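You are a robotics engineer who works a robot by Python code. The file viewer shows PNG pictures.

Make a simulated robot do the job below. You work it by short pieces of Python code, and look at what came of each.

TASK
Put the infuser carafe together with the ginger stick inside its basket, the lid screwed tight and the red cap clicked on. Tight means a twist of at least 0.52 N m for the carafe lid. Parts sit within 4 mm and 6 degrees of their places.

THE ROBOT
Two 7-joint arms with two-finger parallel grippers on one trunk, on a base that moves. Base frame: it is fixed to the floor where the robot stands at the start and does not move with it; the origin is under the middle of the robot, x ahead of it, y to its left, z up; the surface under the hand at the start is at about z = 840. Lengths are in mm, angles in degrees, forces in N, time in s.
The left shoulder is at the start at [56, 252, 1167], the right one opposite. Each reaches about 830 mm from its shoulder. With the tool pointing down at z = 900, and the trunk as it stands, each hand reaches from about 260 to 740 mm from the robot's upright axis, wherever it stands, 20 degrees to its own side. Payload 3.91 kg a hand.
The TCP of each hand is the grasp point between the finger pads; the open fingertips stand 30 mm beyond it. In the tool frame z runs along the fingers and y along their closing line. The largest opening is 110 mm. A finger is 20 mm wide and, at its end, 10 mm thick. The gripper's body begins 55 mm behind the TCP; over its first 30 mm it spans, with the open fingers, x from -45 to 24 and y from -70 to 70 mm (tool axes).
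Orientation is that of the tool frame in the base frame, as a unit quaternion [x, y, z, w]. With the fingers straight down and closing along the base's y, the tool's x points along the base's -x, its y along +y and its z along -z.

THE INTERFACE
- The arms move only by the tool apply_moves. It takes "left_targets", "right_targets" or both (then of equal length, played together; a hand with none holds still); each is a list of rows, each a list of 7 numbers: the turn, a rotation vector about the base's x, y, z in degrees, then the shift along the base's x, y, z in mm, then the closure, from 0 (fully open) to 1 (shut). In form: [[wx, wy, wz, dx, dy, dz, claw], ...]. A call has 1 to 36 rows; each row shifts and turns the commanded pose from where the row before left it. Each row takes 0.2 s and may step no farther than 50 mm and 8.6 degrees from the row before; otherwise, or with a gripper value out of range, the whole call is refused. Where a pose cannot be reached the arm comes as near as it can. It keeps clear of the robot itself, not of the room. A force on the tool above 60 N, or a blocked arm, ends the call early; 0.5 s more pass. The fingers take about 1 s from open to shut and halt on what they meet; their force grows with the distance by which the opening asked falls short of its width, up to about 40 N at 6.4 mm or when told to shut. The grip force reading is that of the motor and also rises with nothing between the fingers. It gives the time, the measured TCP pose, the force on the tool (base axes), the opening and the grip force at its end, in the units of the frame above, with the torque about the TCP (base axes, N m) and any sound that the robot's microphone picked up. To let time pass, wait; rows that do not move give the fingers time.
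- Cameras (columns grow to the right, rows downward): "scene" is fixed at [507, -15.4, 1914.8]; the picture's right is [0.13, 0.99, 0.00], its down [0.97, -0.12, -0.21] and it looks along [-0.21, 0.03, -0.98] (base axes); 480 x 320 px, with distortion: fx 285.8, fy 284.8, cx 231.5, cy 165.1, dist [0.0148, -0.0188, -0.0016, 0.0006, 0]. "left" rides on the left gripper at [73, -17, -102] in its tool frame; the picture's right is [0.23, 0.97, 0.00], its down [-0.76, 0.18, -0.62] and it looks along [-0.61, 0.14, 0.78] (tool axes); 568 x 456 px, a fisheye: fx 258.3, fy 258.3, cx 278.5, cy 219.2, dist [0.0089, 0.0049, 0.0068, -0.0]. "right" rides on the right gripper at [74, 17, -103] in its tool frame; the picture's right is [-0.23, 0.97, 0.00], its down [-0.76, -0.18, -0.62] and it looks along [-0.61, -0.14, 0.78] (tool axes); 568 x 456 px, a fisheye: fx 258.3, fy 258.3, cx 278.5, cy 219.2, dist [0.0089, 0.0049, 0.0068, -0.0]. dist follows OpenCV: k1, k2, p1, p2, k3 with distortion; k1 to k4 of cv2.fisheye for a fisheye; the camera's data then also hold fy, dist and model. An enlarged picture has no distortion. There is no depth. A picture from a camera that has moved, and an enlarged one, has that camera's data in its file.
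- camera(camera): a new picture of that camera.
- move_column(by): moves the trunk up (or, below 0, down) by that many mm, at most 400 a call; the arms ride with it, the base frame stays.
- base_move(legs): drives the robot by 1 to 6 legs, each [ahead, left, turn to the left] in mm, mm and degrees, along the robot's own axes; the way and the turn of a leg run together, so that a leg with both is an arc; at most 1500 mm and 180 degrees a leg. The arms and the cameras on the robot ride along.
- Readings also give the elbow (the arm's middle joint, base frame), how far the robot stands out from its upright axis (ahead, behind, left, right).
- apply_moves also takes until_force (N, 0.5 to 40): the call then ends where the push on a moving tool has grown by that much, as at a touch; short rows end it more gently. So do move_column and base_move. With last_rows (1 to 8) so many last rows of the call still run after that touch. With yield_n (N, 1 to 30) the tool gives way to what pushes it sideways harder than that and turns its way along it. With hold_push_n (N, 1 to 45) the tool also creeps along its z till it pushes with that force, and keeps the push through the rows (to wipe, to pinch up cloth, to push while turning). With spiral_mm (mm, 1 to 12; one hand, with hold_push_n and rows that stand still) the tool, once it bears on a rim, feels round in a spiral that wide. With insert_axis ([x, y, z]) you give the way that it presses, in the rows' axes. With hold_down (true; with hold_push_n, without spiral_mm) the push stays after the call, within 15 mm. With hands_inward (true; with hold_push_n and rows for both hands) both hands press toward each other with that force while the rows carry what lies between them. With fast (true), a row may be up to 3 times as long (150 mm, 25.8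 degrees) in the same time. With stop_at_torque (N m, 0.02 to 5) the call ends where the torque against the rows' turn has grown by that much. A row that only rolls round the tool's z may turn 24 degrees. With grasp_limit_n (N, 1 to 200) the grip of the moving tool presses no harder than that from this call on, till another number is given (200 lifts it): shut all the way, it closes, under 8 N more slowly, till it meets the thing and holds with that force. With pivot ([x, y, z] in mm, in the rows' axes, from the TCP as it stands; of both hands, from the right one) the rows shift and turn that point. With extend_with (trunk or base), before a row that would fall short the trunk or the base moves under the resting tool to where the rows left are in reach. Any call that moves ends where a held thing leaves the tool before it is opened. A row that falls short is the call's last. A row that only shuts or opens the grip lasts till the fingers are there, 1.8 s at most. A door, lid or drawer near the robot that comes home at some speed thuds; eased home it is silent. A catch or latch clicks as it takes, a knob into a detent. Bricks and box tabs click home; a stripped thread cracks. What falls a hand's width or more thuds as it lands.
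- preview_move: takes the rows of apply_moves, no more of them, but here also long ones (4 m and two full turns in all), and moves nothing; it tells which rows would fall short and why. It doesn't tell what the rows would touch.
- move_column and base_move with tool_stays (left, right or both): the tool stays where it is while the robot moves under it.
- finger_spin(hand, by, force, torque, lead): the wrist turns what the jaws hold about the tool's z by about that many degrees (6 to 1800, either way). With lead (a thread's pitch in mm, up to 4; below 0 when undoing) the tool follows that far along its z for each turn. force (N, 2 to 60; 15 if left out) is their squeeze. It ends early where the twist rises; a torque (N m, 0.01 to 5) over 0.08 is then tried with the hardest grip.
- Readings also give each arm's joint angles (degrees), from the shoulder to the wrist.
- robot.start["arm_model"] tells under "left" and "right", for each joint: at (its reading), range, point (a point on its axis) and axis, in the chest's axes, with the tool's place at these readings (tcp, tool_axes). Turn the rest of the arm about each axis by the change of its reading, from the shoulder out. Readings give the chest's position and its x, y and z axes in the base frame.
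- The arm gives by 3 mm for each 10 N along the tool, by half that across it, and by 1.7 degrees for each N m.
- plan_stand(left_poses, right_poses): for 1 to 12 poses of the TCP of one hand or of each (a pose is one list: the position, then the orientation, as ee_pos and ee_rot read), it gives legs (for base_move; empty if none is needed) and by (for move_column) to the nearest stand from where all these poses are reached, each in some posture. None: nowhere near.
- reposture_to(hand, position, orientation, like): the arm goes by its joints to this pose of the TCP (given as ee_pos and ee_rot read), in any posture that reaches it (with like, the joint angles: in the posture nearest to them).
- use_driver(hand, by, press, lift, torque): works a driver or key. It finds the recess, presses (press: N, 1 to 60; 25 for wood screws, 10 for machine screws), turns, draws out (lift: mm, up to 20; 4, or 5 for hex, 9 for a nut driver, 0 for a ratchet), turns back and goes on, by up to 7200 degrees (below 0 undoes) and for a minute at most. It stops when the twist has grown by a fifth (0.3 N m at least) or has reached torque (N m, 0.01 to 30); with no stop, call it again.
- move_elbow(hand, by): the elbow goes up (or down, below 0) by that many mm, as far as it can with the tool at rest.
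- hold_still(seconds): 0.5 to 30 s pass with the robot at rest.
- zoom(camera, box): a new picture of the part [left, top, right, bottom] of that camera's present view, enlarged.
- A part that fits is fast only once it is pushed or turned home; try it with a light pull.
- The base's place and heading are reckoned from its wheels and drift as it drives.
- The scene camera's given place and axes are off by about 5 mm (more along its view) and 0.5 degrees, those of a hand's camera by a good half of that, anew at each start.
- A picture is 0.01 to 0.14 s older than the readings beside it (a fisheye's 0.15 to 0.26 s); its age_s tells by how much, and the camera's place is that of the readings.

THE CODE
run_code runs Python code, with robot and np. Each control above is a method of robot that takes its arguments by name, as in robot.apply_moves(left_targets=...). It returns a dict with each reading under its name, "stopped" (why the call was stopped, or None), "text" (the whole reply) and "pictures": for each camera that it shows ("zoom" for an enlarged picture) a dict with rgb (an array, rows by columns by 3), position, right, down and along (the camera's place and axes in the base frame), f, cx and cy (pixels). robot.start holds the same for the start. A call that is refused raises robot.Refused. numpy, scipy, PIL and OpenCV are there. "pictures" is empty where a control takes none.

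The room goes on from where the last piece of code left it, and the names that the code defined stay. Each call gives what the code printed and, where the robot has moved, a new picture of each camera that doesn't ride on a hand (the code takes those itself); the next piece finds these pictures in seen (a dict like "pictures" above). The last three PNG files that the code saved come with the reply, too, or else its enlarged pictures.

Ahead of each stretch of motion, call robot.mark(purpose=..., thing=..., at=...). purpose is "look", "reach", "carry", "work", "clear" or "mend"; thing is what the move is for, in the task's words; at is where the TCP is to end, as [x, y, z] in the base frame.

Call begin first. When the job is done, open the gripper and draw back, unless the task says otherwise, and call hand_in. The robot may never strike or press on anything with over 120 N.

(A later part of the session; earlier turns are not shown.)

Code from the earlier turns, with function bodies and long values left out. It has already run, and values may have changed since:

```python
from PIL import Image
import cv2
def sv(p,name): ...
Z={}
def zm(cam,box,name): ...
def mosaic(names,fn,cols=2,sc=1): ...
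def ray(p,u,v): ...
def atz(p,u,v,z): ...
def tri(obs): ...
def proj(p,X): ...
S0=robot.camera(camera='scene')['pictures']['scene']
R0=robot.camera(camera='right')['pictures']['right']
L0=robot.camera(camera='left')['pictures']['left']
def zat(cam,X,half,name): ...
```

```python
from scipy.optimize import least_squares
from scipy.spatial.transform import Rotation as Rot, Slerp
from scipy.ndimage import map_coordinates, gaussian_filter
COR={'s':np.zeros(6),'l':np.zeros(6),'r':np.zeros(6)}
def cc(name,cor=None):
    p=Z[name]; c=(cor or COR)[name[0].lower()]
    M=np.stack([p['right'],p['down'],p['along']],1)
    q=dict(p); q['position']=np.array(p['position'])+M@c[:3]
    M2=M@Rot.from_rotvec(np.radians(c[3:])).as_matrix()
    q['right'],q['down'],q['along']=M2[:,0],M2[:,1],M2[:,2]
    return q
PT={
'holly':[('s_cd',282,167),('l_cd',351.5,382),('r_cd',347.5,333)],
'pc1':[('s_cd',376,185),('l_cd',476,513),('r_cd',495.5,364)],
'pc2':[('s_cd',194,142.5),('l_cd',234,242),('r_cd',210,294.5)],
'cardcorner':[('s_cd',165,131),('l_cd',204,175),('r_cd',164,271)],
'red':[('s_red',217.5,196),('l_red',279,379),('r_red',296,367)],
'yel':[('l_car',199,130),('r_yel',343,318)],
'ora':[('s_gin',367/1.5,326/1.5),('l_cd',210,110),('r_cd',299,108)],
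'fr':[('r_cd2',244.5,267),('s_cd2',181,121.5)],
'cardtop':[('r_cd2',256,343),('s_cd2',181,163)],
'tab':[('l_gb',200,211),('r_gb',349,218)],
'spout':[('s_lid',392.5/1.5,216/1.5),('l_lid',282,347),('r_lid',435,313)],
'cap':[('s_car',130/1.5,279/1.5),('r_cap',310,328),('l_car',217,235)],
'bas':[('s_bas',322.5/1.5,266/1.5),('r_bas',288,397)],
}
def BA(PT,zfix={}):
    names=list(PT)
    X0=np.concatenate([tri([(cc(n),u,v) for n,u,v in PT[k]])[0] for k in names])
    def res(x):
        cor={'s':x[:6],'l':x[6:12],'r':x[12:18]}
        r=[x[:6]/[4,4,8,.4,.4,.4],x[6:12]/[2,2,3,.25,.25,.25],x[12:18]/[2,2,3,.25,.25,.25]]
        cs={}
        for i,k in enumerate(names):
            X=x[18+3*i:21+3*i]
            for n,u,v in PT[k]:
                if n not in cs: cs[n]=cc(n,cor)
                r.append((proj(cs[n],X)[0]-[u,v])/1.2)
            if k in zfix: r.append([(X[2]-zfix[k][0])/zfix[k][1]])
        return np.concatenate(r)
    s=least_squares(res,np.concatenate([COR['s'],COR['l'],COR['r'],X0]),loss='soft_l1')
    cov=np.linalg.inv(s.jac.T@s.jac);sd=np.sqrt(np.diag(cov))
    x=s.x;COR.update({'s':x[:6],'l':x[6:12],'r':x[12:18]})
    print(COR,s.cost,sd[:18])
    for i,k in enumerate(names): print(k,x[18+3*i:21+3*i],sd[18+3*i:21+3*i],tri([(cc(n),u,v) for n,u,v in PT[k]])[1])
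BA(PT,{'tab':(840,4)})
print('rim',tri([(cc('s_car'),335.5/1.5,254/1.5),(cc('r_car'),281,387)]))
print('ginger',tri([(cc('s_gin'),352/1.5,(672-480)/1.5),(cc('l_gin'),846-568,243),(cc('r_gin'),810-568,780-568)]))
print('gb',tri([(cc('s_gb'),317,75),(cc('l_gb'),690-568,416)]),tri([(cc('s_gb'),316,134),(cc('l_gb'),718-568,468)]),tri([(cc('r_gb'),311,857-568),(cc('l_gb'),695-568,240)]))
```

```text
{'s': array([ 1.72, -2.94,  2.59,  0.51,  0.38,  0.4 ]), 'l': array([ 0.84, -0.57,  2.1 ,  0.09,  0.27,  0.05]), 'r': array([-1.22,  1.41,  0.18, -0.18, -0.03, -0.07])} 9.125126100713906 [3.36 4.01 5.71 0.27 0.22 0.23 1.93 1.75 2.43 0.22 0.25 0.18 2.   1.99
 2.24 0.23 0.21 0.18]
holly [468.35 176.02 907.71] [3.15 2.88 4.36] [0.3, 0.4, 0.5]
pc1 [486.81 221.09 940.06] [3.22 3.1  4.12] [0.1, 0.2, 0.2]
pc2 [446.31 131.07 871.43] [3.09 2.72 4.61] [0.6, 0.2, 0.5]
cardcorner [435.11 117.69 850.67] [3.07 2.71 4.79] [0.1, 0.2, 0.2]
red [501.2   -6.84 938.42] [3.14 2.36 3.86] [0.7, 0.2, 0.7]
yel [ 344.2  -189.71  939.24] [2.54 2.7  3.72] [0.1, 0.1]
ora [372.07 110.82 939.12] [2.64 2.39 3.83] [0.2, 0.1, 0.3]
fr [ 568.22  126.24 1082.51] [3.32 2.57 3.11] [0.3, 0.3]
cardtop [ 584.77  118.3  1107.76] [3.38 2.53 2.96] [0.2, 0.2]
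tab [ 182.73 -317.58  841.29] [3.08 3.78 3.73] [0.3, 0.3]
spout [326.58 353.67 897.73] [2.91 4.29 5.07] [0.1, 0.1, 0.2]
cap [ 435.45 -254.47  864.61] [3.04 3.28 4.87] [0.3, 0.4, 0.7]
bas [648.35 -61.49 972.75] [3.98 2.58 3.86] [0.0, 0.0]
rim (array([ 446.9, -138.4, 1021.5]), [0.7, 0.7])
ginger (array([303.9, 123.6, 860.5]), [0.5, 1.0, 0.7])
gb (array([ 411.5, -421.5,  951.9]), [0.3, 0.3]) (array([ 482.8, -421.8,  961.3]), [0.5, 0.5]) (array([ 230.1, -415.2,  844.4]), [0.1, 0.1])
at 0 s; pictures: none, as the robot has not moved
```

```python
def circ(c,z,r,n=120,a0=0,a1=360):
    t=np.radians(np.linspace(a0,a1,n,endpoint=False))
    return np.stack([c[0]+r*np.cos(t),c[1]+r*np.sin(t),np.full(n,float(z))],1)
def overlay(name,circles,sc=1.5,gain=1.0,pts=None):
    p=cc(name); im=cv2.resize(np.clip(p['rgb']*float(gain),0,255).astype(np.uint8),None,fx=sc,fy=sc,interpolation=cv2.INTER_CUBIC)
    cols=[(255,0,0),(0,255,0),(0,128,255),(255,255,0),(255,0,255),(0,255,255)]
    for k,(c,z,r) in enumerate(circles):
        for u,v in proj(p,circ(c,z,r,48)):
            if abs(u)<5000 and abs(v)<5000: cv2.circle(im,(int(round((u+.5)*sc-.5)),int(round((v+.5)*sc-.5))),1,cols[k%6],-1)
    if pts is not None:
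        for u,v in proj(p,np.array(pts,float)):
            cv2.drawMarker(im,(int(round((u+.5)*sc-.5)),int(round((v+.5)*sc-.5))),(0,255,255),cv2.MARKER_CROSS,8,1)
    Z['o_'+name]={'rgb':im}; return 'o_'+name
def fitzr(name,c,pts,z0,r0):
    p=cc(name)
    def res(x): return [np.linalg.norm(atz(p,u,v,x[0])[:2]-c)-x[1] for u,v in pts]
    s=least_squares(res,[z0,r0]); return s.x,np.abs(s.fun).max().round(2)
CAR=np.array([446.9,-138.4]);BAS=np.array([648.3,-61.5]);LID=np.array([326.6,353.7]);CAP=np.array([435.4,-254.5])
print('rim outer',fitzr('r_car',CAR,[(162,400),(400,378),(290,269),(275,505)],1020,36))
print('bottom',fitzr('r_car',CAR,[(258,110),(165,170),(350,170),(200,128),(310,127)],840,46))
print('shoulder',fitzr('r_car',CAR,[(131,305),(405,295),(265,453)],980,46))
print('bas top out',fitzr('r_bas',BAS,[(216,405),(360,388),(295,342),(280,451)],970,23))
print('bas top in',fitzr('r_bas',BAS,[(228,405),(349,390),(295,351),(280,443)],970,23))
print('bas flange',fitzr('r_bas',BAS,[(179,382),(377,353),(290,290),(215,433)],950,35))
print('bas bottom',fitzr('r_bas',BAS,[(159,205),(215,153),(255,168),(178,167)],840,23))
print('lid spout',fitzr('l_lid',LID,[(251,353),(313,341),(288,320),(276,375)],897,11))
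print('lid spout base',fitzr('l_lid',LID,[(238,342),(275,307),(252,316)],885,11))
print('lid grip top',fitzr('l_lid',LID,[(194,347),(348,315),(285,262),(250,402)],885,29))
print('lid grip base',fitzr('l_lid',LID,[(177,325),(262,244),(210,266)],865,29))
print('lid skirt top',fitzr('l_lid',LID,[(149,325),(265,215),(345,280),(210,397)],865,40))
print('lid skirt bot',fitzr('l_lid',LID,[(138,310),(255,202),(180,232)],845,40))
print('cap top',fitzr('r_cap',CAP,[(262,322),(358,332),(306,279),(315,377)],862,15))
print('cap bot',fitzr('r_cap',CAP,[(314,265),(363,318),(345,278)],845,15))
a=[overlay(n,[(CAR,1021.5,36),(CAR,841,47),(CAR,985,47)],1.2,1.5) for n in ['s_car','r_car','l_car']]
mosaic(a,'a.png')
```

```text
rim outer (array([1027.02,   34.12]), np.float64(0.2))
bottom (array([839.09,  44.27]), np.float64(0.7))
shoulder (array([961.57,  45.87]), np.float64(0.67))
bas top out (array([973.3,  23.5]), np.float64(0.3))
bas top in (array([973.38,  19.77]), np.float64(0.14))
bas flange (array([958.05,  33.1 ]), np.float64(0.13))
bas bottom (array([846.16,  20.66]), np.float64(0.61))
lid spout (array([898.11,  11.4 ]), np.float64(0.33))
lid spout base (array([885.14,  11.52]), np.float64(0.48))
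lid grip top (array([885.89,  29.1 ]), np.float64(0.11))
lid grip base (array([861.94,  27.8 ]), np.float64(0.15))
lid skirt top (array([860.87,  38.86]), np.float64(0.2))
lid skirt bot (array([841.55,  37.62]), np.float64(0.03))
cap top (array([865.29,  15.91]), np.float64(0.51))
cap bot (array([847.18,  15.64]), np.float64(0.1))
at 0 s; pictures: a.png
```

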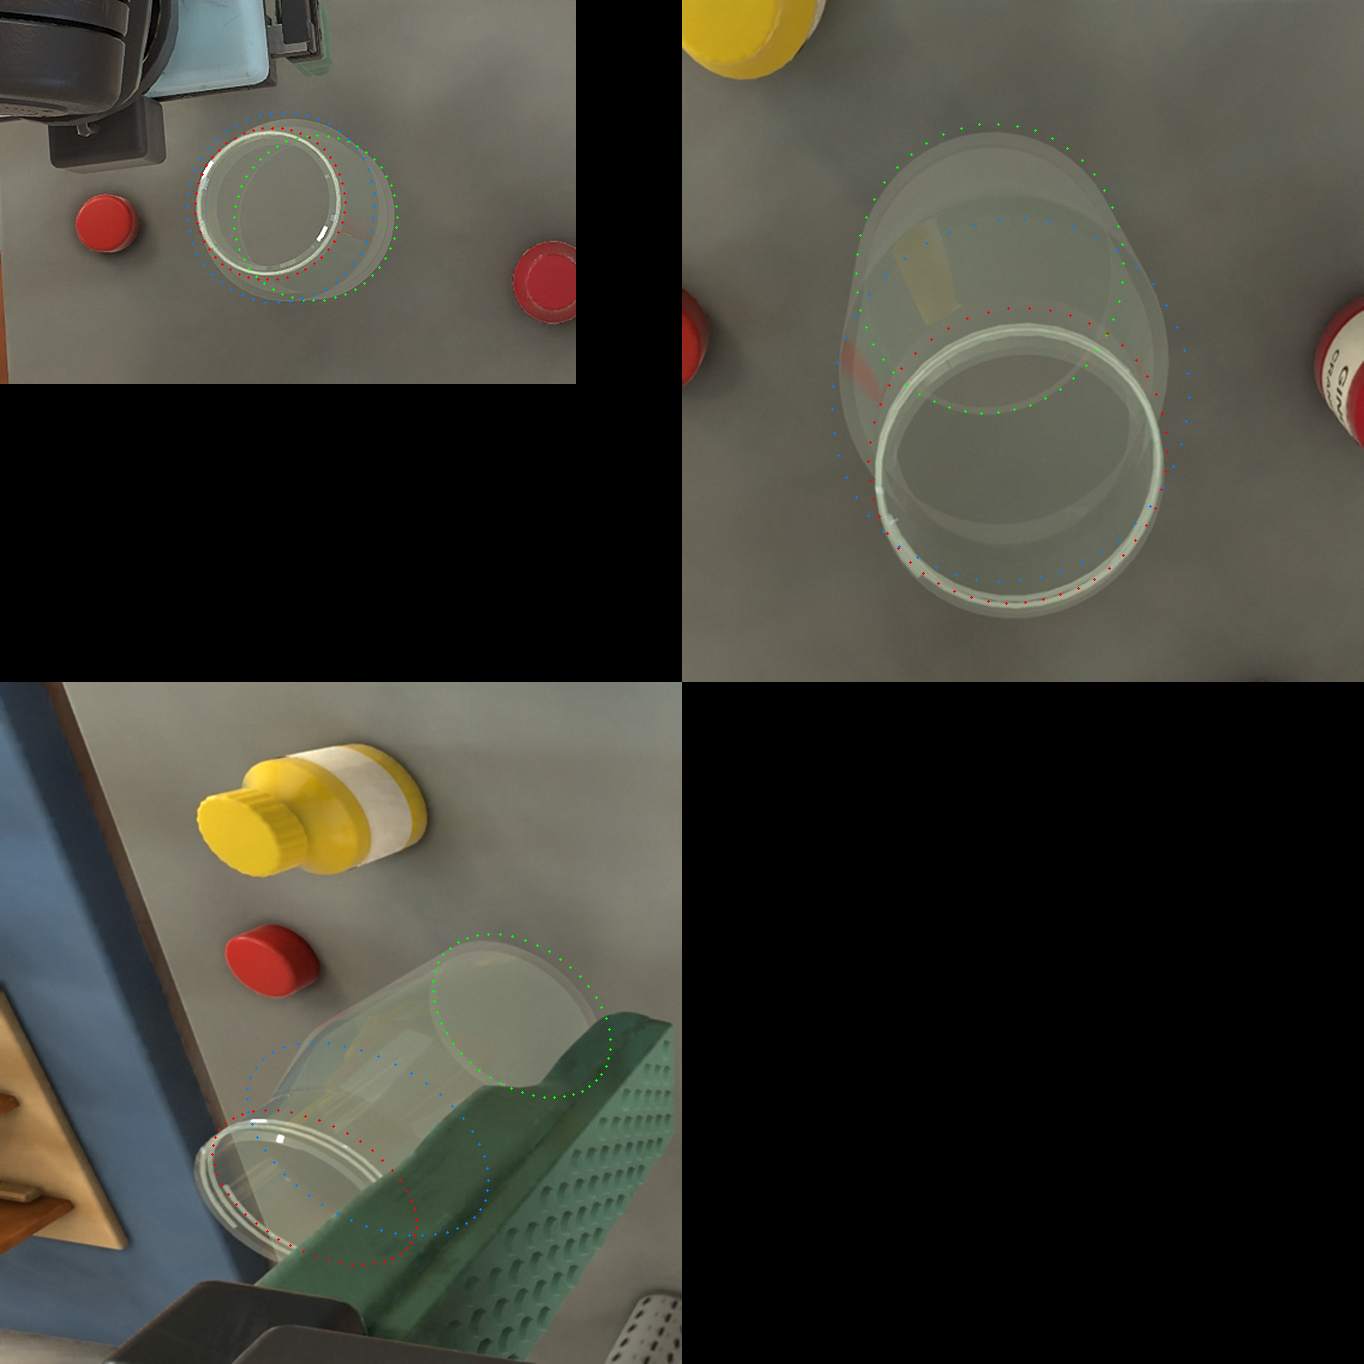

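```python
zat('left',[447,-138,1000],42,'l_rim');zat('right',[447,-138,1020],42,'r_rim');zat('scene',[447,-138,1020],27,'s_rim')
def enh(name,fn,sc=2,lo=1,hi=99.5):
    im=Z[name]['rgb'].astype(float); a,b=np.percentile(im,[lo,hi]); im=np.clip((im-a)/(b-a)*255,0,255).astype(np.uint8)
    Image.fromarray(cv2.resize(im,None,fx=sc,fy=sc,interpolation=cv2.INTER_CUBIC)).save(fn)
enh('l_rim','a.png');enh('r_rim','b.png');enh('s_rim','c.png',3,1,97)
```

```text
at 0 s; pictures: a.png, b.png, c.png
```

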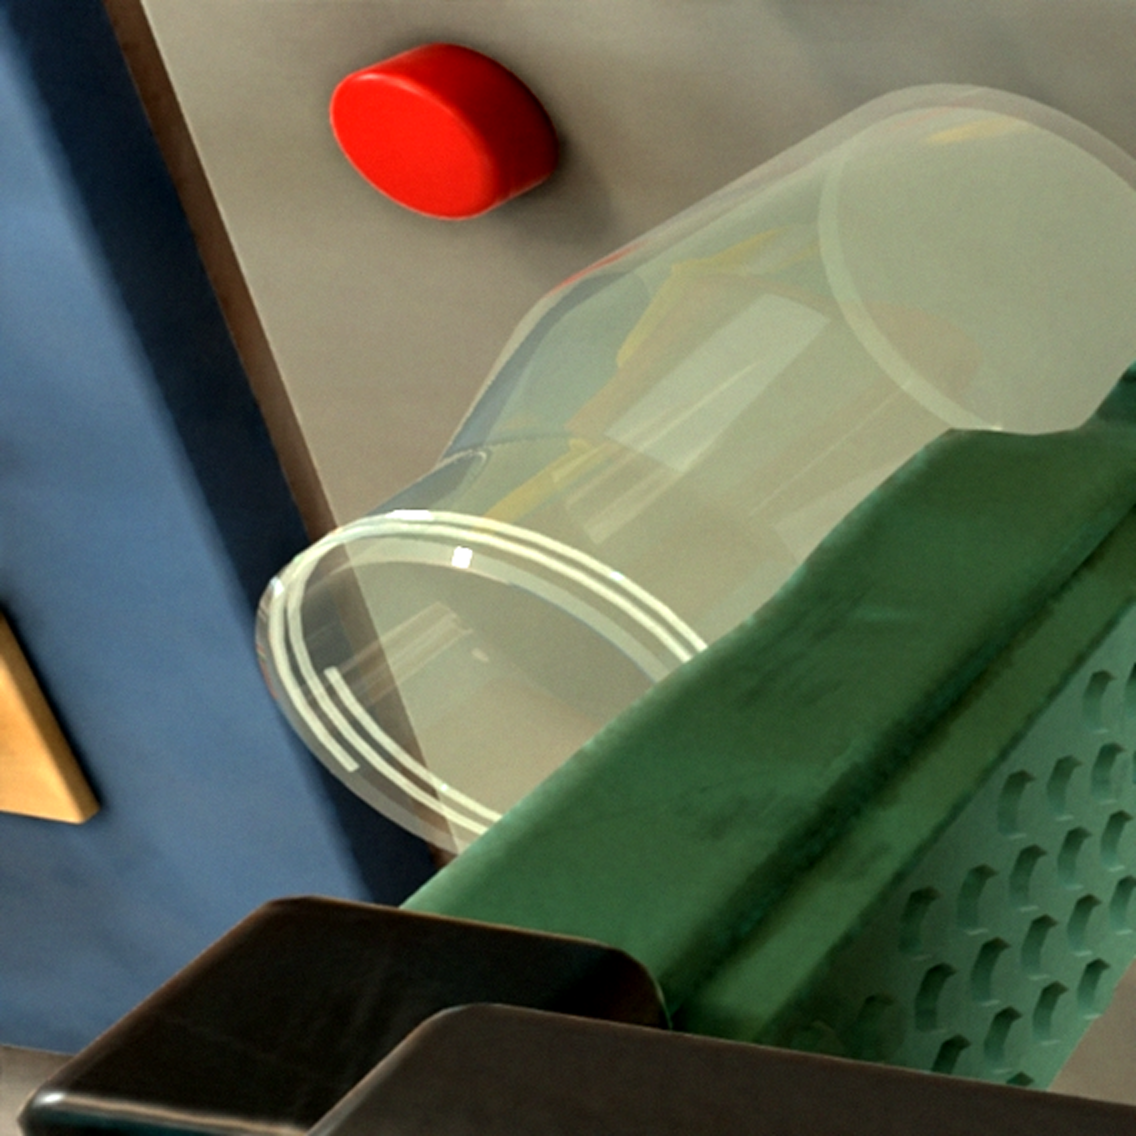

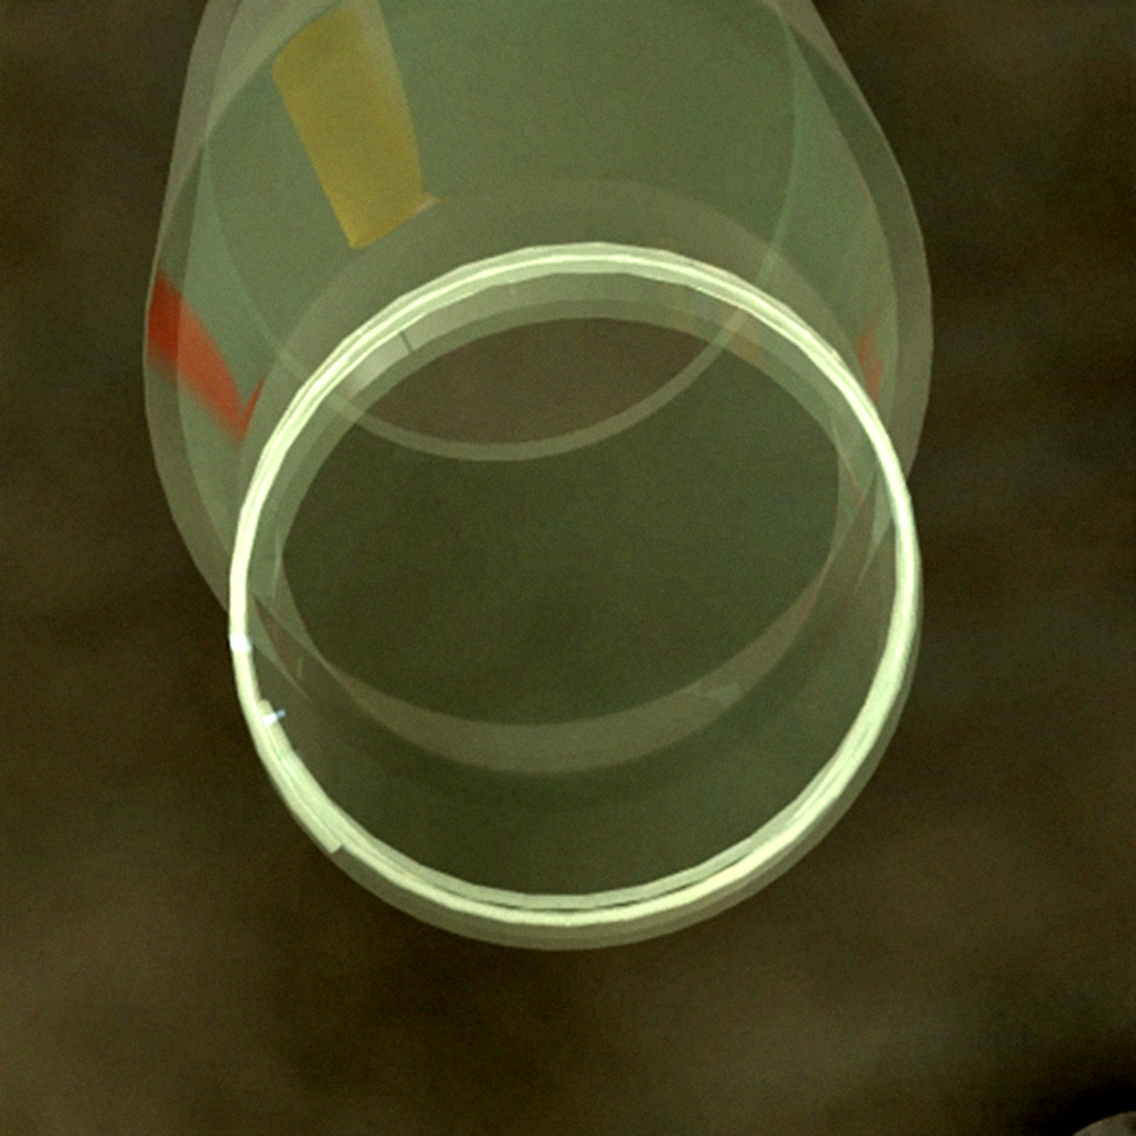

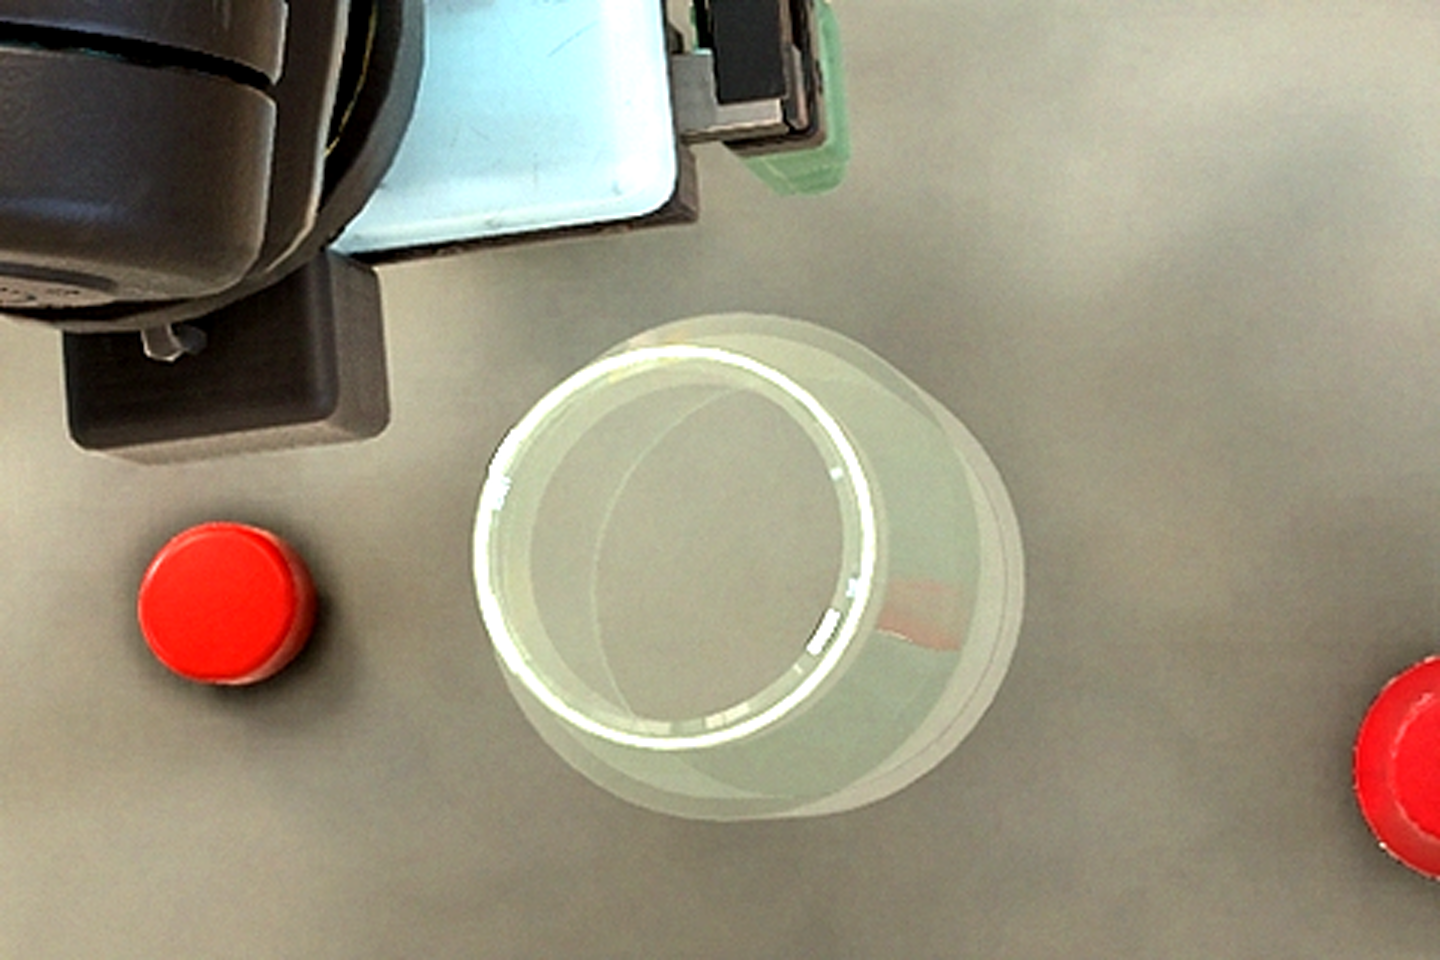

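```python
def S(name,pts,sc): return [(name,(u+.5)/sc-.5,(v+.5)/sc-.5) for u,v in pts]
def fitmulti(groups,c0,zr0,fix={}):
    cs={n:cc(n) for g in groups for n,_,_ in g}
    def res(x):
        r=[]
        for k,g in enumerate(groups):
            z,rr=x[2+2*k:4+2*k]
            for n,u,v in g: r.append(np.linalg.norm(atz(cs[n],u,v,z)[:2]-x[:2])-rr)
        for i,val in fix.items(): r.append((x[i]-val)*20)
        return r
    s=least_squares(res,np.r_[c0,np.ravel(zr0)]); return s.x,np.abs(s.fun).max().round(2),s.fun.std().round(2)
G_out=S('r_rim',[(565,951),(400,908),(750,895),(880,745),(923,600)],2)+S('l_rim',[(256,630),(275,705),(350,790),(430,843)],2)
G_in=S('r_rim',[(590,317),(420,367),(740,350)],2)+S('l_rim',[(420,562),(540,598),(640,675)],2)
G_bot=S('l_rim',[(950,84),(1050,110),(1130,165),(817,225),(860,340),(940,422)],2)+S('r_rim',[(500,461),(360,420),(660,410)],2)+[('r_car',258,110)]+S('s_rim',[(1025,590),(990,465),(970,735)],3)
print(fitmulti([G_out,G_in,G_bot],CAR,[(1033,33),(1033,30),(843,45)]))
# ginger ends
for n,pts in [('l_gin',[(174,174),(159,257),(397,229),(377,313)]),('s_gin',[(264/1.5,175/1.5),(272/1.5,231/1.5),(431/1.5,154/1.5),(438/1.5,212/1.5)])]:
    print(n,[atz(cc(n),u,v,856) for u,v in pts])
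print(robot.start['text'])
```

```text
(array([ 446.48, -138.13, 1034.77,   33.53, 1034.27,   29.52,  851.02,
         45.29]), np.float64(1.8), np.float64(0.73))
l_gin [array([292.78,  88.58, 856.  ]), array([316.49,  88.54, 856.  ]), array([291.87, 157.8 , 856.  ]), array([316.78, 158.79, 856.  ])]
s_gin [array([291.5 ,  88.68, 856.  ]), array([315.61,  88.46, 856.  ]), array([291.93, 159.71, 856.  ]), array([316.87, 158.59, 856.  ])]
time_s: 0.0
left_ee_pos: [277.5, 111.4, 1211.2]
left_ee_rot: [0.0, 1.0, -0.001, 0.001]
left_force: [-0.8, 0.3, 0.2]
left_torque: [0.0, 0.01, -0.01]
left_grip_width: 109.7
left_finger_force: 0.0
left_joint angles: [145.0, 33.1, -73.5, 124.4, 131.3, -100.3, 99.2]
left_elbow: [305.3, 410.6, 1324.3]
right_ee_pos: [405.4, -149.8, 1222.6]
right_ee_rot: [0.0, 1.0, 0.0, 0.001]
right_force: [0.2, -0.8, 0.9]
right_torque: [-0.02, -0.01, 0.03]
right_grip_width: 110.0
right_finger_force: 0.2
right_joint angles: [132.4, 33.6, -68.7, 104.6, -64.8, 115.2, -100.3]
right_elbow: [328.8, -415.3, 1271.1]
trunk travel left (down, up): [-428.0, 87.0]
robot x, y, heading: [-2.5, -0.2, -0.2]
stands out: [451.0, 280.0, 479.0, 486.0]
chest position: [38.8, -0.6, 1173.5]
chest axes: [[0.9153, 0.0, -0.4027], [0.0, 1.0, 0.0], [0.4027, 0.0, 0.9153]]
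at 0 s; pictures: none, as the robot has not moved
```

```python
ST=dict(robot.start)
def pose(h): return np.array(ST[h+'_ee_pos'],float),Rot.from_quat(ST[h+'_ee_rot'])
for h in ['left','right']:
    P,R=pose(h)
    for s,nm in [(-1,'m'),(1,'p')]:
        n=h[0]+'_f'+nm
        zat(h,P+R.apply([0,s*55,12]),45,n)
        overlay(n,[],1,1.6,[P+R.apply([x,s*55,z]) for x in (-10,0,10) for z in (30,15,0)])
mosaic(['o_l_fm','o_l_fp','o_r_fm','o_r_fp'],'a.png')
def ori(zdir,xhint):
    z=np.array(zdir,float);z/=np.linalg.norm(z);x=np.array(xhint,float);x-=z*(x@z);x/=np.linalg.norm(x)
    return Rot.from_matrix(np.stack([x,np.cross(z,x),z],1))
DOWN=Rot.from_quat([0,1,0,0])
def Rz(a): return Rot.from_rotvec([0,0,np.radians(a)])
def Rx(a): return Rot.from_rotvec([np.radians(a),0,0])
def Ry(a): return Rot.from_rotvec([0,np.radians(a),0])
def prev(h,wps):
    P,R=pose(h);rows=[]
    for p,r in wps:
        rows.append(list(np.degrees((r*R.inv()).as_rotvec()))+list(np.array(p,float)-P)+[0]);P,R=np.array(p,float),r
    try: return robot.preview_move(**{h+'_targets':[[float(v) for v in r] for r in rows]})['text']
    except robot.Refused as e: return 'refused '+str(e)
for yaw in (0,20,40):
    print(yaw,prev('right',[([648,-61,1070],Rz(yaw)*DOWN),([648,-61,990],Rz(yaw)*DOWN),([620,-70,1205],Rz(yaw)*DOWN),([446,-138,1205],Rz(yaw)*DOWN),([446,-138,1068],Rz(yaw)*DOWN)]))
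```

```text
0 every row is in reach
20 every row is in reach
40 right hand would fall short: row 1, 2, 3 (row 1: joint 7 at its end (1 is at the shoulder); short by 28.0 mm and 4.0 degrees; another posture of the arm reaches the last pose; with extend_with the robot looks for a place from which the rows are in reach)
at 0 s; pictures: scene, a.png
```

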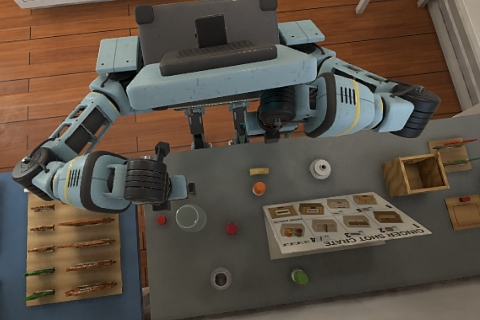

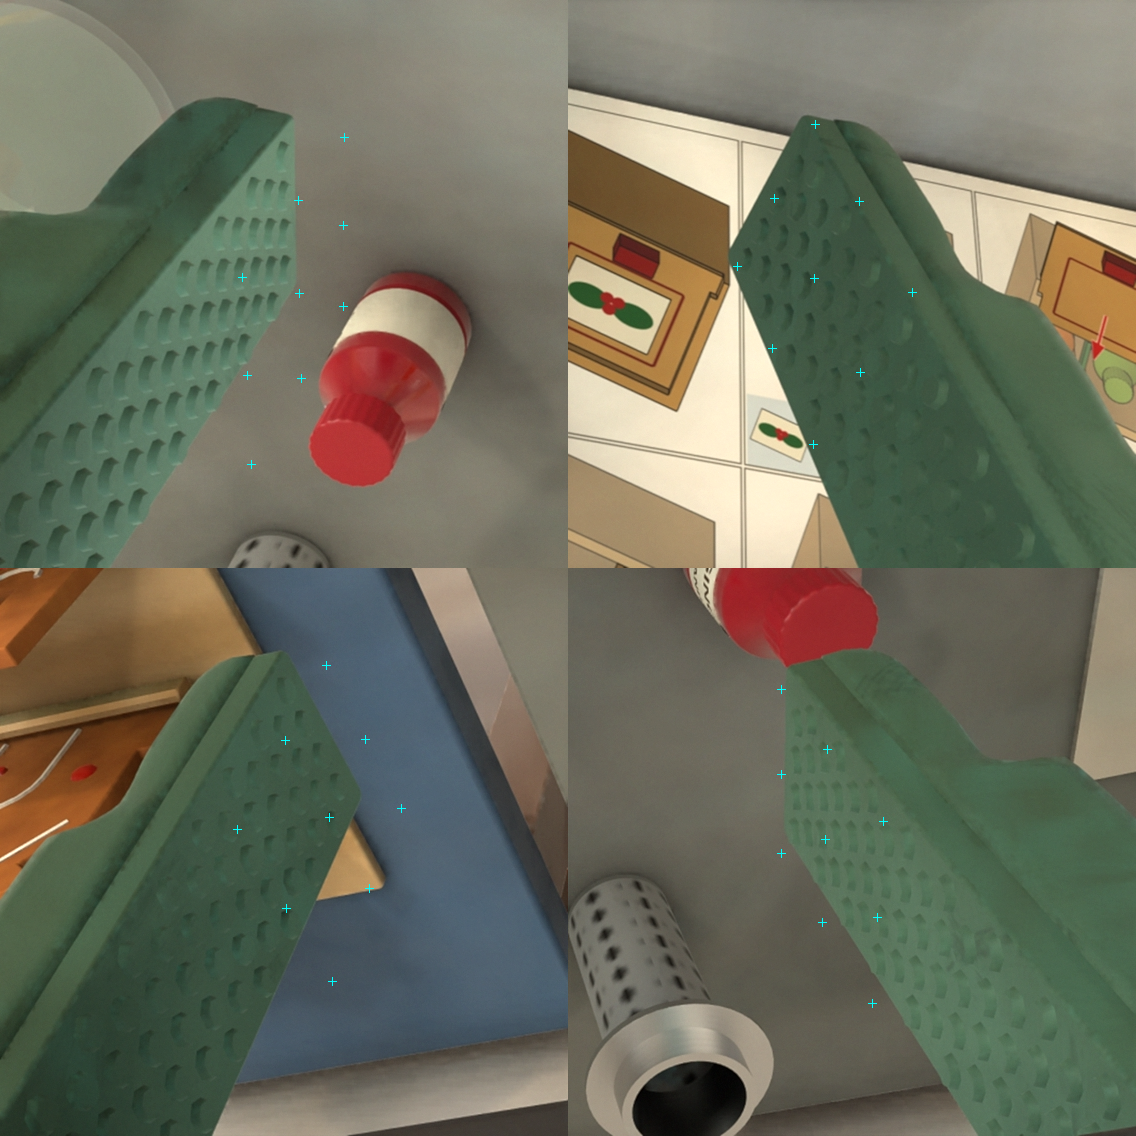

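```python
def zm(cam,box,name):
    z=robot.zoom(camera=cam,box=box); p=z['pictures']['zoom']; Z[name]=p
    if cam!='scene': p['tool']=pose(cam); p['w']=ST[cam+'_grip_width']
    return p
for n in list(Z):
    if n[0] in 'lrLR':
        h='left' if n[0].lower()=='l' else 'right'; Z[n]['tool']=pose(h); Z[n]['w']=ST[h+'_grip_width']
FT=[('l_fm',1,-1,293,116),('l_fm',-1,-1,296,290),('l_fp',1,1,237,115),('l_fp',-1,1,160,260),
    ('r_fm',1,-1,283,84),('r_fm',-1,-1,361,228),('r_fp',1,1,218,99),('r_fp',-1,1,218,267)]
FP=np.array([10,0,30.]);XS={}
def BA(PT,zfix={},verbose=True):
    global FP
    names=list(PT)
    X0=np.concatenate([tri([(cc(n),u,v) for n,u,v in PT[k]])[0] for k in names])
    def res(x):
        cor={'s':x[:6],'l':x[6:12],'r':x[12:18]}
        r=[x[:6]/[4,4,8,.4,.4,.4],x[6:12]/[2,2,3,.25,.25,.25],x[12:18]/[2,2,3,.25,.25,.25],(x[18:21]-[10,0,30])/[1,1.5,1.5]]
        cs={}
        for i,k in enumerate(names):
            X=x[21+3*i:24+3*i]
            for n,u,v in PT[k]:
                if n not in cs: cs[n]=cc(n,cor)
                r.append((proj(cs[n],X)[0]-[u,v])/1.3)
            if k in zfix: r.append([(X[2]-zfix[k][0])/zfix[k][1]])
        for n,sx,sy,u,v in FT:
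            if n not in cs: cs[n]=cc(n,cor)
            P,R=Z[n]['tool']
            r.append((proj(cs[n],P+R.apply([sx*x[18],sy*(Z[n]['w']/2+x[19]),x[20]]))[0]-[u,v])/2.5)
        return np.concatenate(r)
    s=least_squares(res,np.concatenate([COR['s'],COR['l'],COR['r'],FP,X0]),loss='soft_l1')
    cov=np.linalg.inv(s.jac.T@s.jac);sd=np.sqrt(np.diag(cov))
    x=s.x;COR.update({'s':x[:6],'l':x[6:12],'r':x[12:18]});FP=x[18:21]
    print(COR,FP,round(s.cost,1),'\n',sd[:21]); print('finger res',np.abs(s.fun[-2*len(FT):]).max()*2.5)
    for i,k in enumerate(names):
        XS[k]=x[21+3*i:24+3*i]
        if verbose: print(k,XS[k],sd[21+3*i:24+3*i],tri([(cc(n),u,v) for n,u,v in PT[k]])[1])
BA(PT,{'tab':(840,4)})
print(fitmulti([G_out,G_in,G_bot],CAR,[(1033,33),(1033,30),(843,45)]))
AM=robot.start['arm_model']
def chest(st=None):
    st=st or ST
    return np.array(st['chest position'],float),np.array(st['chest axes'],float).T
def fk(h,q,ch=None):
    m=AM[h];R=np.eye(3);t=np.zeros(3);pts=[];axs=[]
    for i in range(7):
        a=np.array(m['axis'][i]);a=a/np.linalg.norm(a);p=np.array(m['point'][i])
        pts.append(R@p+t);axs.append(R@a)
        Ri=Rot.from_rotvec(a*np.radians(q[i]-m['at'][i])).as_matrix()
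        t=t+R@(p-Ri@p);R=R@Ri
    c,C=ch or chest()
    return c+C@(R@np.array(m['tcp'])+t),C@R@np.array(m['tool_axes']).T,np.array([c+C@p for p in pts]),np.array([C@a for a in axs])
for h in ['left','right']: print(fk(h,ST[h+'_joint angles'])[:3])
```

```text
{'s': array([ 2.39, -2.13, -1.9 ,  0.45,  0.52,  0.26]), 'l': array([ 3.48,  0.53,  2.6 ,  0.06,  0.4 , -0.04]), 'r': array([ 0.61,  2.93,  1.58, -0.15,  0.12, -0.13])} [10.06  2.17 30.18] 11.8 
 [3.48 3.65 3.45 0.23 0.2  0.19 0.56 0.89 2.24 0.18 0.18 0.11 0.56 0.91
 2.24 0.19 0.18 0.1  0.2  0.95 1.38]
finger res 1.6408975022737877
holly [470.91 180.62 904.9 ] [2.25 1.37 3.73] [0.3, 0.4, 0.4]
pc1 [489.42 226.05 937.52] [2.31 1.53 3.57] [0.2, 0.2, 0.2]
pc2 [448.79 135.3  868.35] [2.2  1.25 3.93] [0.7, 0.2, 0.5]
cardcorner [437.56 121.83 847.4 ] [2.18 1.24 4.07] [0.1, 0.2, 0.2]
red [504.4   -3.64 935.77] [2.2  0.89 3.31] [0.7, 0.3, 0.7]
yel [ 346.68 -188.15  936.63] [1.62 0.93 3.29] [0.1, 0.1]
ora [374.06 114.62 936.45] [1.79 0.9  3.25] [0.2, 0.1, 0.3]
fr [ 571.37  130.09 1081.18] [2.32 1.46 2.91] [0.3, 0.3]
cardtop [ 588.01  122.07 1106.61] [2.36 1.45 2.81] [0.3, 0.3]
tab [ 184.84 -316.1   839.67] [2.17 2.5  3.37] [0.2, 0.2]
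spout [327.6  359.44 894.89] [1.94 2.69 4.55] [0.2, 0.0, 0.2]
cap [ 438.61 -252.88  861.62] [2.1  1.6  4.54] [0.5, 0.3, 0.8]
bas [652.52 -58.45 970.35] [2.85 1.08 3.36] [0.0, 0.0]
(array([ 449.51, -135.94, 1033.1 ,   33.6 , 1032.4 ,   29.69,  847.73,
         45.63]), np.float64(1.97), np.float64(0.79))
(array([ 279.1 ,  110.58, 1209.98]), array([[-1., -0., -0.],
       [-0.,  1., -0.],
       [ 0., -0., -1.]]), array([[  57.11,  181.4 , 1165.45],
       [  57.11,  251.4 , 1165.45],
       [ 128.57,  305.97, 1208.84],
       [ 304.43,  409.09, 1325.47],
       [ 311.84,  313.46, 1362.54],
       [ 279.12,  110.62, 1399.95],
       [ 279.12,  110.6 , 1344.97]]))
(array([ 406.38, -150.22, 1221.69]), array([[-1.,  0.,  0.],
       [ 0.,  1., -0.],
       [-0., -0., -1.]]), array([[  57.11, -182.6 , 1165.45],
       [  57.11, -252.6 , 1165.45],
       [ 135.92, -307.87, 1192.06],
       [ 330.91, -413.5 , 1269.38],
       [ 372.43, -336.11, 1322.79],
       [ 406.21, -150.12, 1411.74],
       [ 406.23, -150.15, 1356.67]]))
at 0 s; pictures: none, as the robot has not moved
```

```python
from scipy.interpolate import PchipInterpolator, make_interp_spline
CL={'left':0.,'right':0.}
def cl(w): return float(np.clip(1-w/110.,0,1))
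def show(r,hands=('left','right')):
    print('t',r.get('time_s'),'stopped:',r.get('stopped'))
    for h in hands:
        print(h,'pos',r[h+'_ee_pos'],'rot',r[h+'_ee_rot'],'F',r[h+'_force'],'T',r[h+'_torque'],'w',r[h+'_grip_width'],'gf',r[h+'_finger_force'],'\n   q',r[h+'_joint angles'],'elb',r[h+'_elbow'])
    known=set(robot.start)
    for k in r:
        if k not in known: print('  ',k,':',r[k])
    for l in r['text'].split('\n'):
        if l.split(':')[0] not in r: print('  >',l)
def upd(r):
    ST.update({k:v for k,v in r.items() if k!='pictures'}); return r
def path(h,wps,v=40.,w=7.5,blend=25.,start=None,ramp=2.5):
    """wps: (pos, rot or None, claw or None); corners are rounded; returns poses per row"""
    P,R=start or pose(h); Ps=[P];Rs=[R];Cs=[CL[h]]
    for p,r,c in wps:
        Ps.append(np.array(p,float));Rs.append(Rs[-1] if r is None else r);Cs.append(Cs[-1] if c is None else c)
    d=[max(np.linalg.norm(Ps[i+1]-Ps[i])/v,np.degrees((Rs[i+1]*Rs[i].inv()).magnitude())/w,1e-3) for i in range(len(wps))]
    s=np.r_[0,np.cumsum(d)];T=s[-1];Ps=np.array(Ps);sl=Slerp(s,Rot.concatenate(Rs))
    n=max(2,int(np.ceil(T+min(ramp,1+T))));k=np.arange(n)+.5
    vel=np.minimum(1,np.minimum(k,n-k)/ramp);u=np.minimum(np.cumsum(vel)/vel.sum()*T,T)
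    out=[]
    for x in u:
        b=min(blend/v,x,T-x);xs=np.clip(x+np.linspace(-b,b,11),0,T)
        out.append((np.array([np.interp(xs,s,Ps[:,j]).mean() for j in range(3)]),sl(xs).mean(),float(np.interp(x,s,Cs))))
    return out
def torows(h,poses,start=None):
    P,R=start or pose(h);rows=[]
    for p,r,c in poses:
        rows.append([float(a) for a in np.r_[np.degrees((r*R.inv()).as_rotvec()),p-P,c]]);P,R=p,r
    return rows
def run(left=None,right=None,quiet=False,**kw):
    d={h:r for h,r in (('left',left),('right',right)) if r}
    n=max(len(r) for r in d.values())
    for h in d: d[h]=d[h]+[[0,0,0,0,0,0,d[h][-1][6]]]*(n-len(d[h]))
    for i in range(0,n,36):
        r=upd(robot.apply_moves(**{h+'_targets':d[h][i:i+36] for h in d},**kw))
        for h in d: CL[h]=d[h][i:i+36][-1][6]
        if r['stopped']: break
    if not quiet: show(r,tuple(d))
    return r
def go(h,wps,v=40.,w=7.5,blend=25.,**kw):
    return run(**{h:torows(h,path(h,wps,v,w,blend))},**kw)
def pv(h,rows): return robot.preview_move(**{h+'_targets':rows})['text']
BAS=XS['bas'][:2]
rows=torows('right',path('right',[([600,-78,1150],DOWN,cl(85)),([BAS[0],BAS[1],1045],DOWN,cl(72))],blend=60))
print(len(rows),pv('right',rows))
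robot.mark(purpose='reach',thing='basket',at=[float(BAS[0]),float(BAS[1]),988])
r=run(right=rows)
zat('right',[BAS[0],BAS[1],950],62,'r_bas2'); Z['r_full']=robot.camera(camera='right')['pictures']['right']
enh('r_bas2','a.png');sv(Z['r_full'],'b.png');print(ST['chest position'])
```

```text
11 every row is in reach
t 2.7 stopped: None
right pos [652.1, -57.9, 1043.6] rot [0.0, 1.0, 0.002, 0.0] F [-0.2, -0.8, 1.0] T [0.01, 0.02, -0.02] w 71.9 gf 0.1 
   q [122.0, -1.9, -96.7, 33.4, -79.4, 93.0, -144.9] elb [382.4, -212.2, 1212.5]
   right joints allow a turn about the tool's z of : [320.0, -20.0]
[36.2, -1.2, 1174.9]
at 3 s; pictures: scene, a.png, b.png
```

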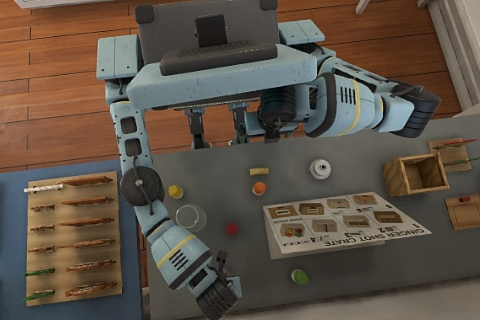

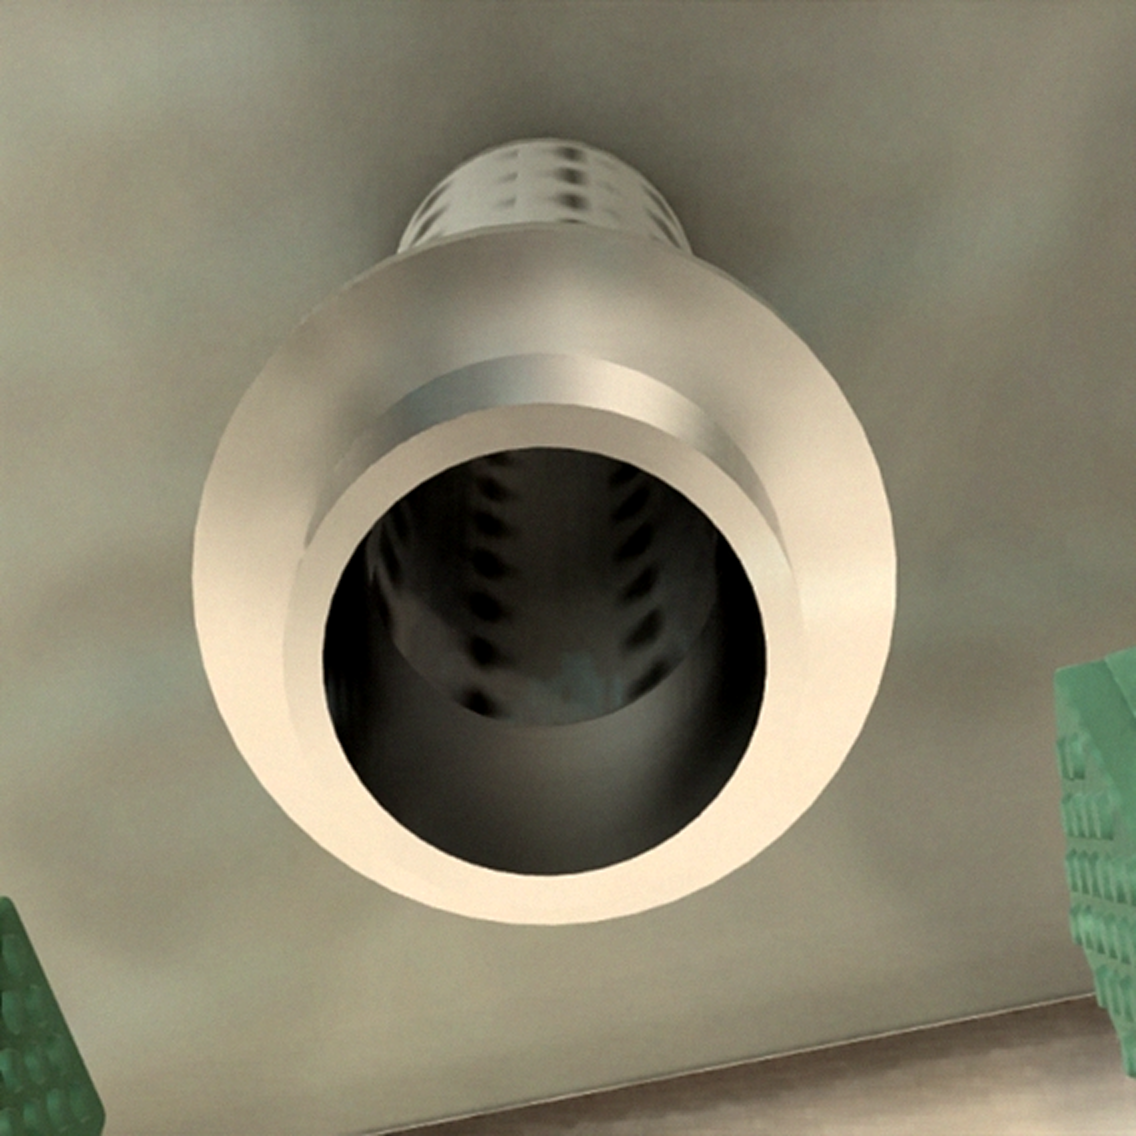

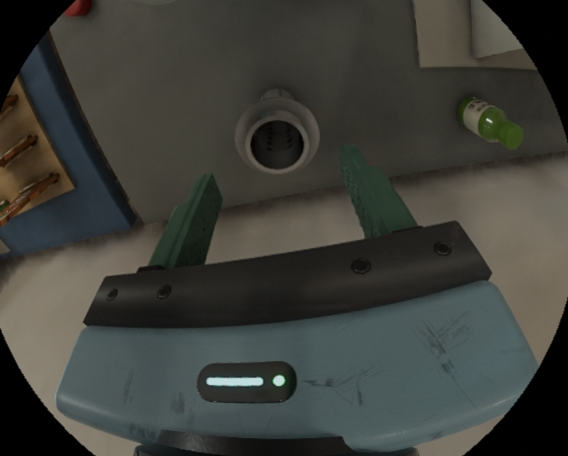

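```python
def edges(name,c,z,r,win=8,pol=0,a0=0,a1=360,n=90,chan=None,thr=0.8):
    p=cc(name); rgb=p['rgb'].astype(float)
    g=gaussian_filter(rgb.mean(2) if chan is None else rgb@np.array(chan,float),1.0)
    A=proj(p,circ(c,z,r,n,a0,a1));B=proj(p,circ(c,z,r+.5,n,a0,a1));N=B-A;N/=np.linalg.norm(N,axis=1)[:,None]
    t=np.arange(-win,win+.01,.25);out=[]
    for a,nn in zip(A,N):
        q=a+t[:,None]*nn
        if q.min()<1 or q[:,0].max()>g.shape[1]-2 or q[:,1].max()>g.shape[0]-2: continue
        d=np.gradient(map_coordinates(g,[q[:,1],q[:,0]],order=3,prefilter=False),t); d=np.abs(d) if pol==0 else d*pol
        i=d.argmax()
        if d[i]>thr and 0<i<len(t)-1: out.append((name,*q[i]))
    return out
def cfit(pts,z):
    p=cc(pts[0][0]);X=np.array([atz(p,u,v,z)[:2] for _,u,v in pts])
    A=np.c_[2*X,np.ones(len(X))];s=np.linalg.lstsq(A,(X**2).sum(1),rcond=None)[0]
    s=least_squares(lambda x:np.linalg.norm(X-x[:2],axis=1)-x[2],[s[0],s[1],np.sqrt(s[2]+s[0]**2+s[1]**2)],loss='cauchy',f_scale=.2)
    return s.x,s.fun
def ring(name,z,seed,pol=0,win=5,**kw):
    x=cfit(seed,z)[0] if isinstance(seed,list) else np.array(seed,float)
    for w in (win,3):
        e=edges(name,x[:2],z,x[2],w,pol,**kw);x,f=cfit(e,z)
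    e=[a for a,b in zip(e,f) if abs(b)<max(.3,3*np.median(np.abs(f)))]
    uv=proj(cc(name),[x[0],x[1],z])[0]
    print(name,'z',round(z,1),x,'n',len(e),'med',np.median(np.abs(f)).round(2))
    return (name,*uv),e,x
b2,e2,_=ring('r_bas2',970.3,S('r_bas2',[(323,660),(767,660),(545,447),(545,876)],2),1)
b1,e1,_=ring('r_bas',970.3,(*BAS,19.8),1)
b0,e0,_=ring('s_bas',970.3,(*BAS,19.8),1)
P,R=pose('right')
for s,nm in [(-1,'m'),(1,'p')]: zat('right',P+R.apply([0,s*38,20]),45,'r_f2'+nm)
zat('right',[680,190,900],50,'r_gr2');zat('scene',[660,170,900],27,'s_gr2')
mosaic(['r_f2m','r_f2p','r_gr2','s_gr2'],'a.png')
```

```text
r_bas2 z 970.3 [652.97 -59.98  19.58] n 90 med 0.01
r_bas z 970.3 [653.01 -58.74  19.88] n 90 med 0.03
s_bas z 970.3 [652.15 -58.64  19.87] n 90 med 0.01
at 3 s; pictures: a.png
```

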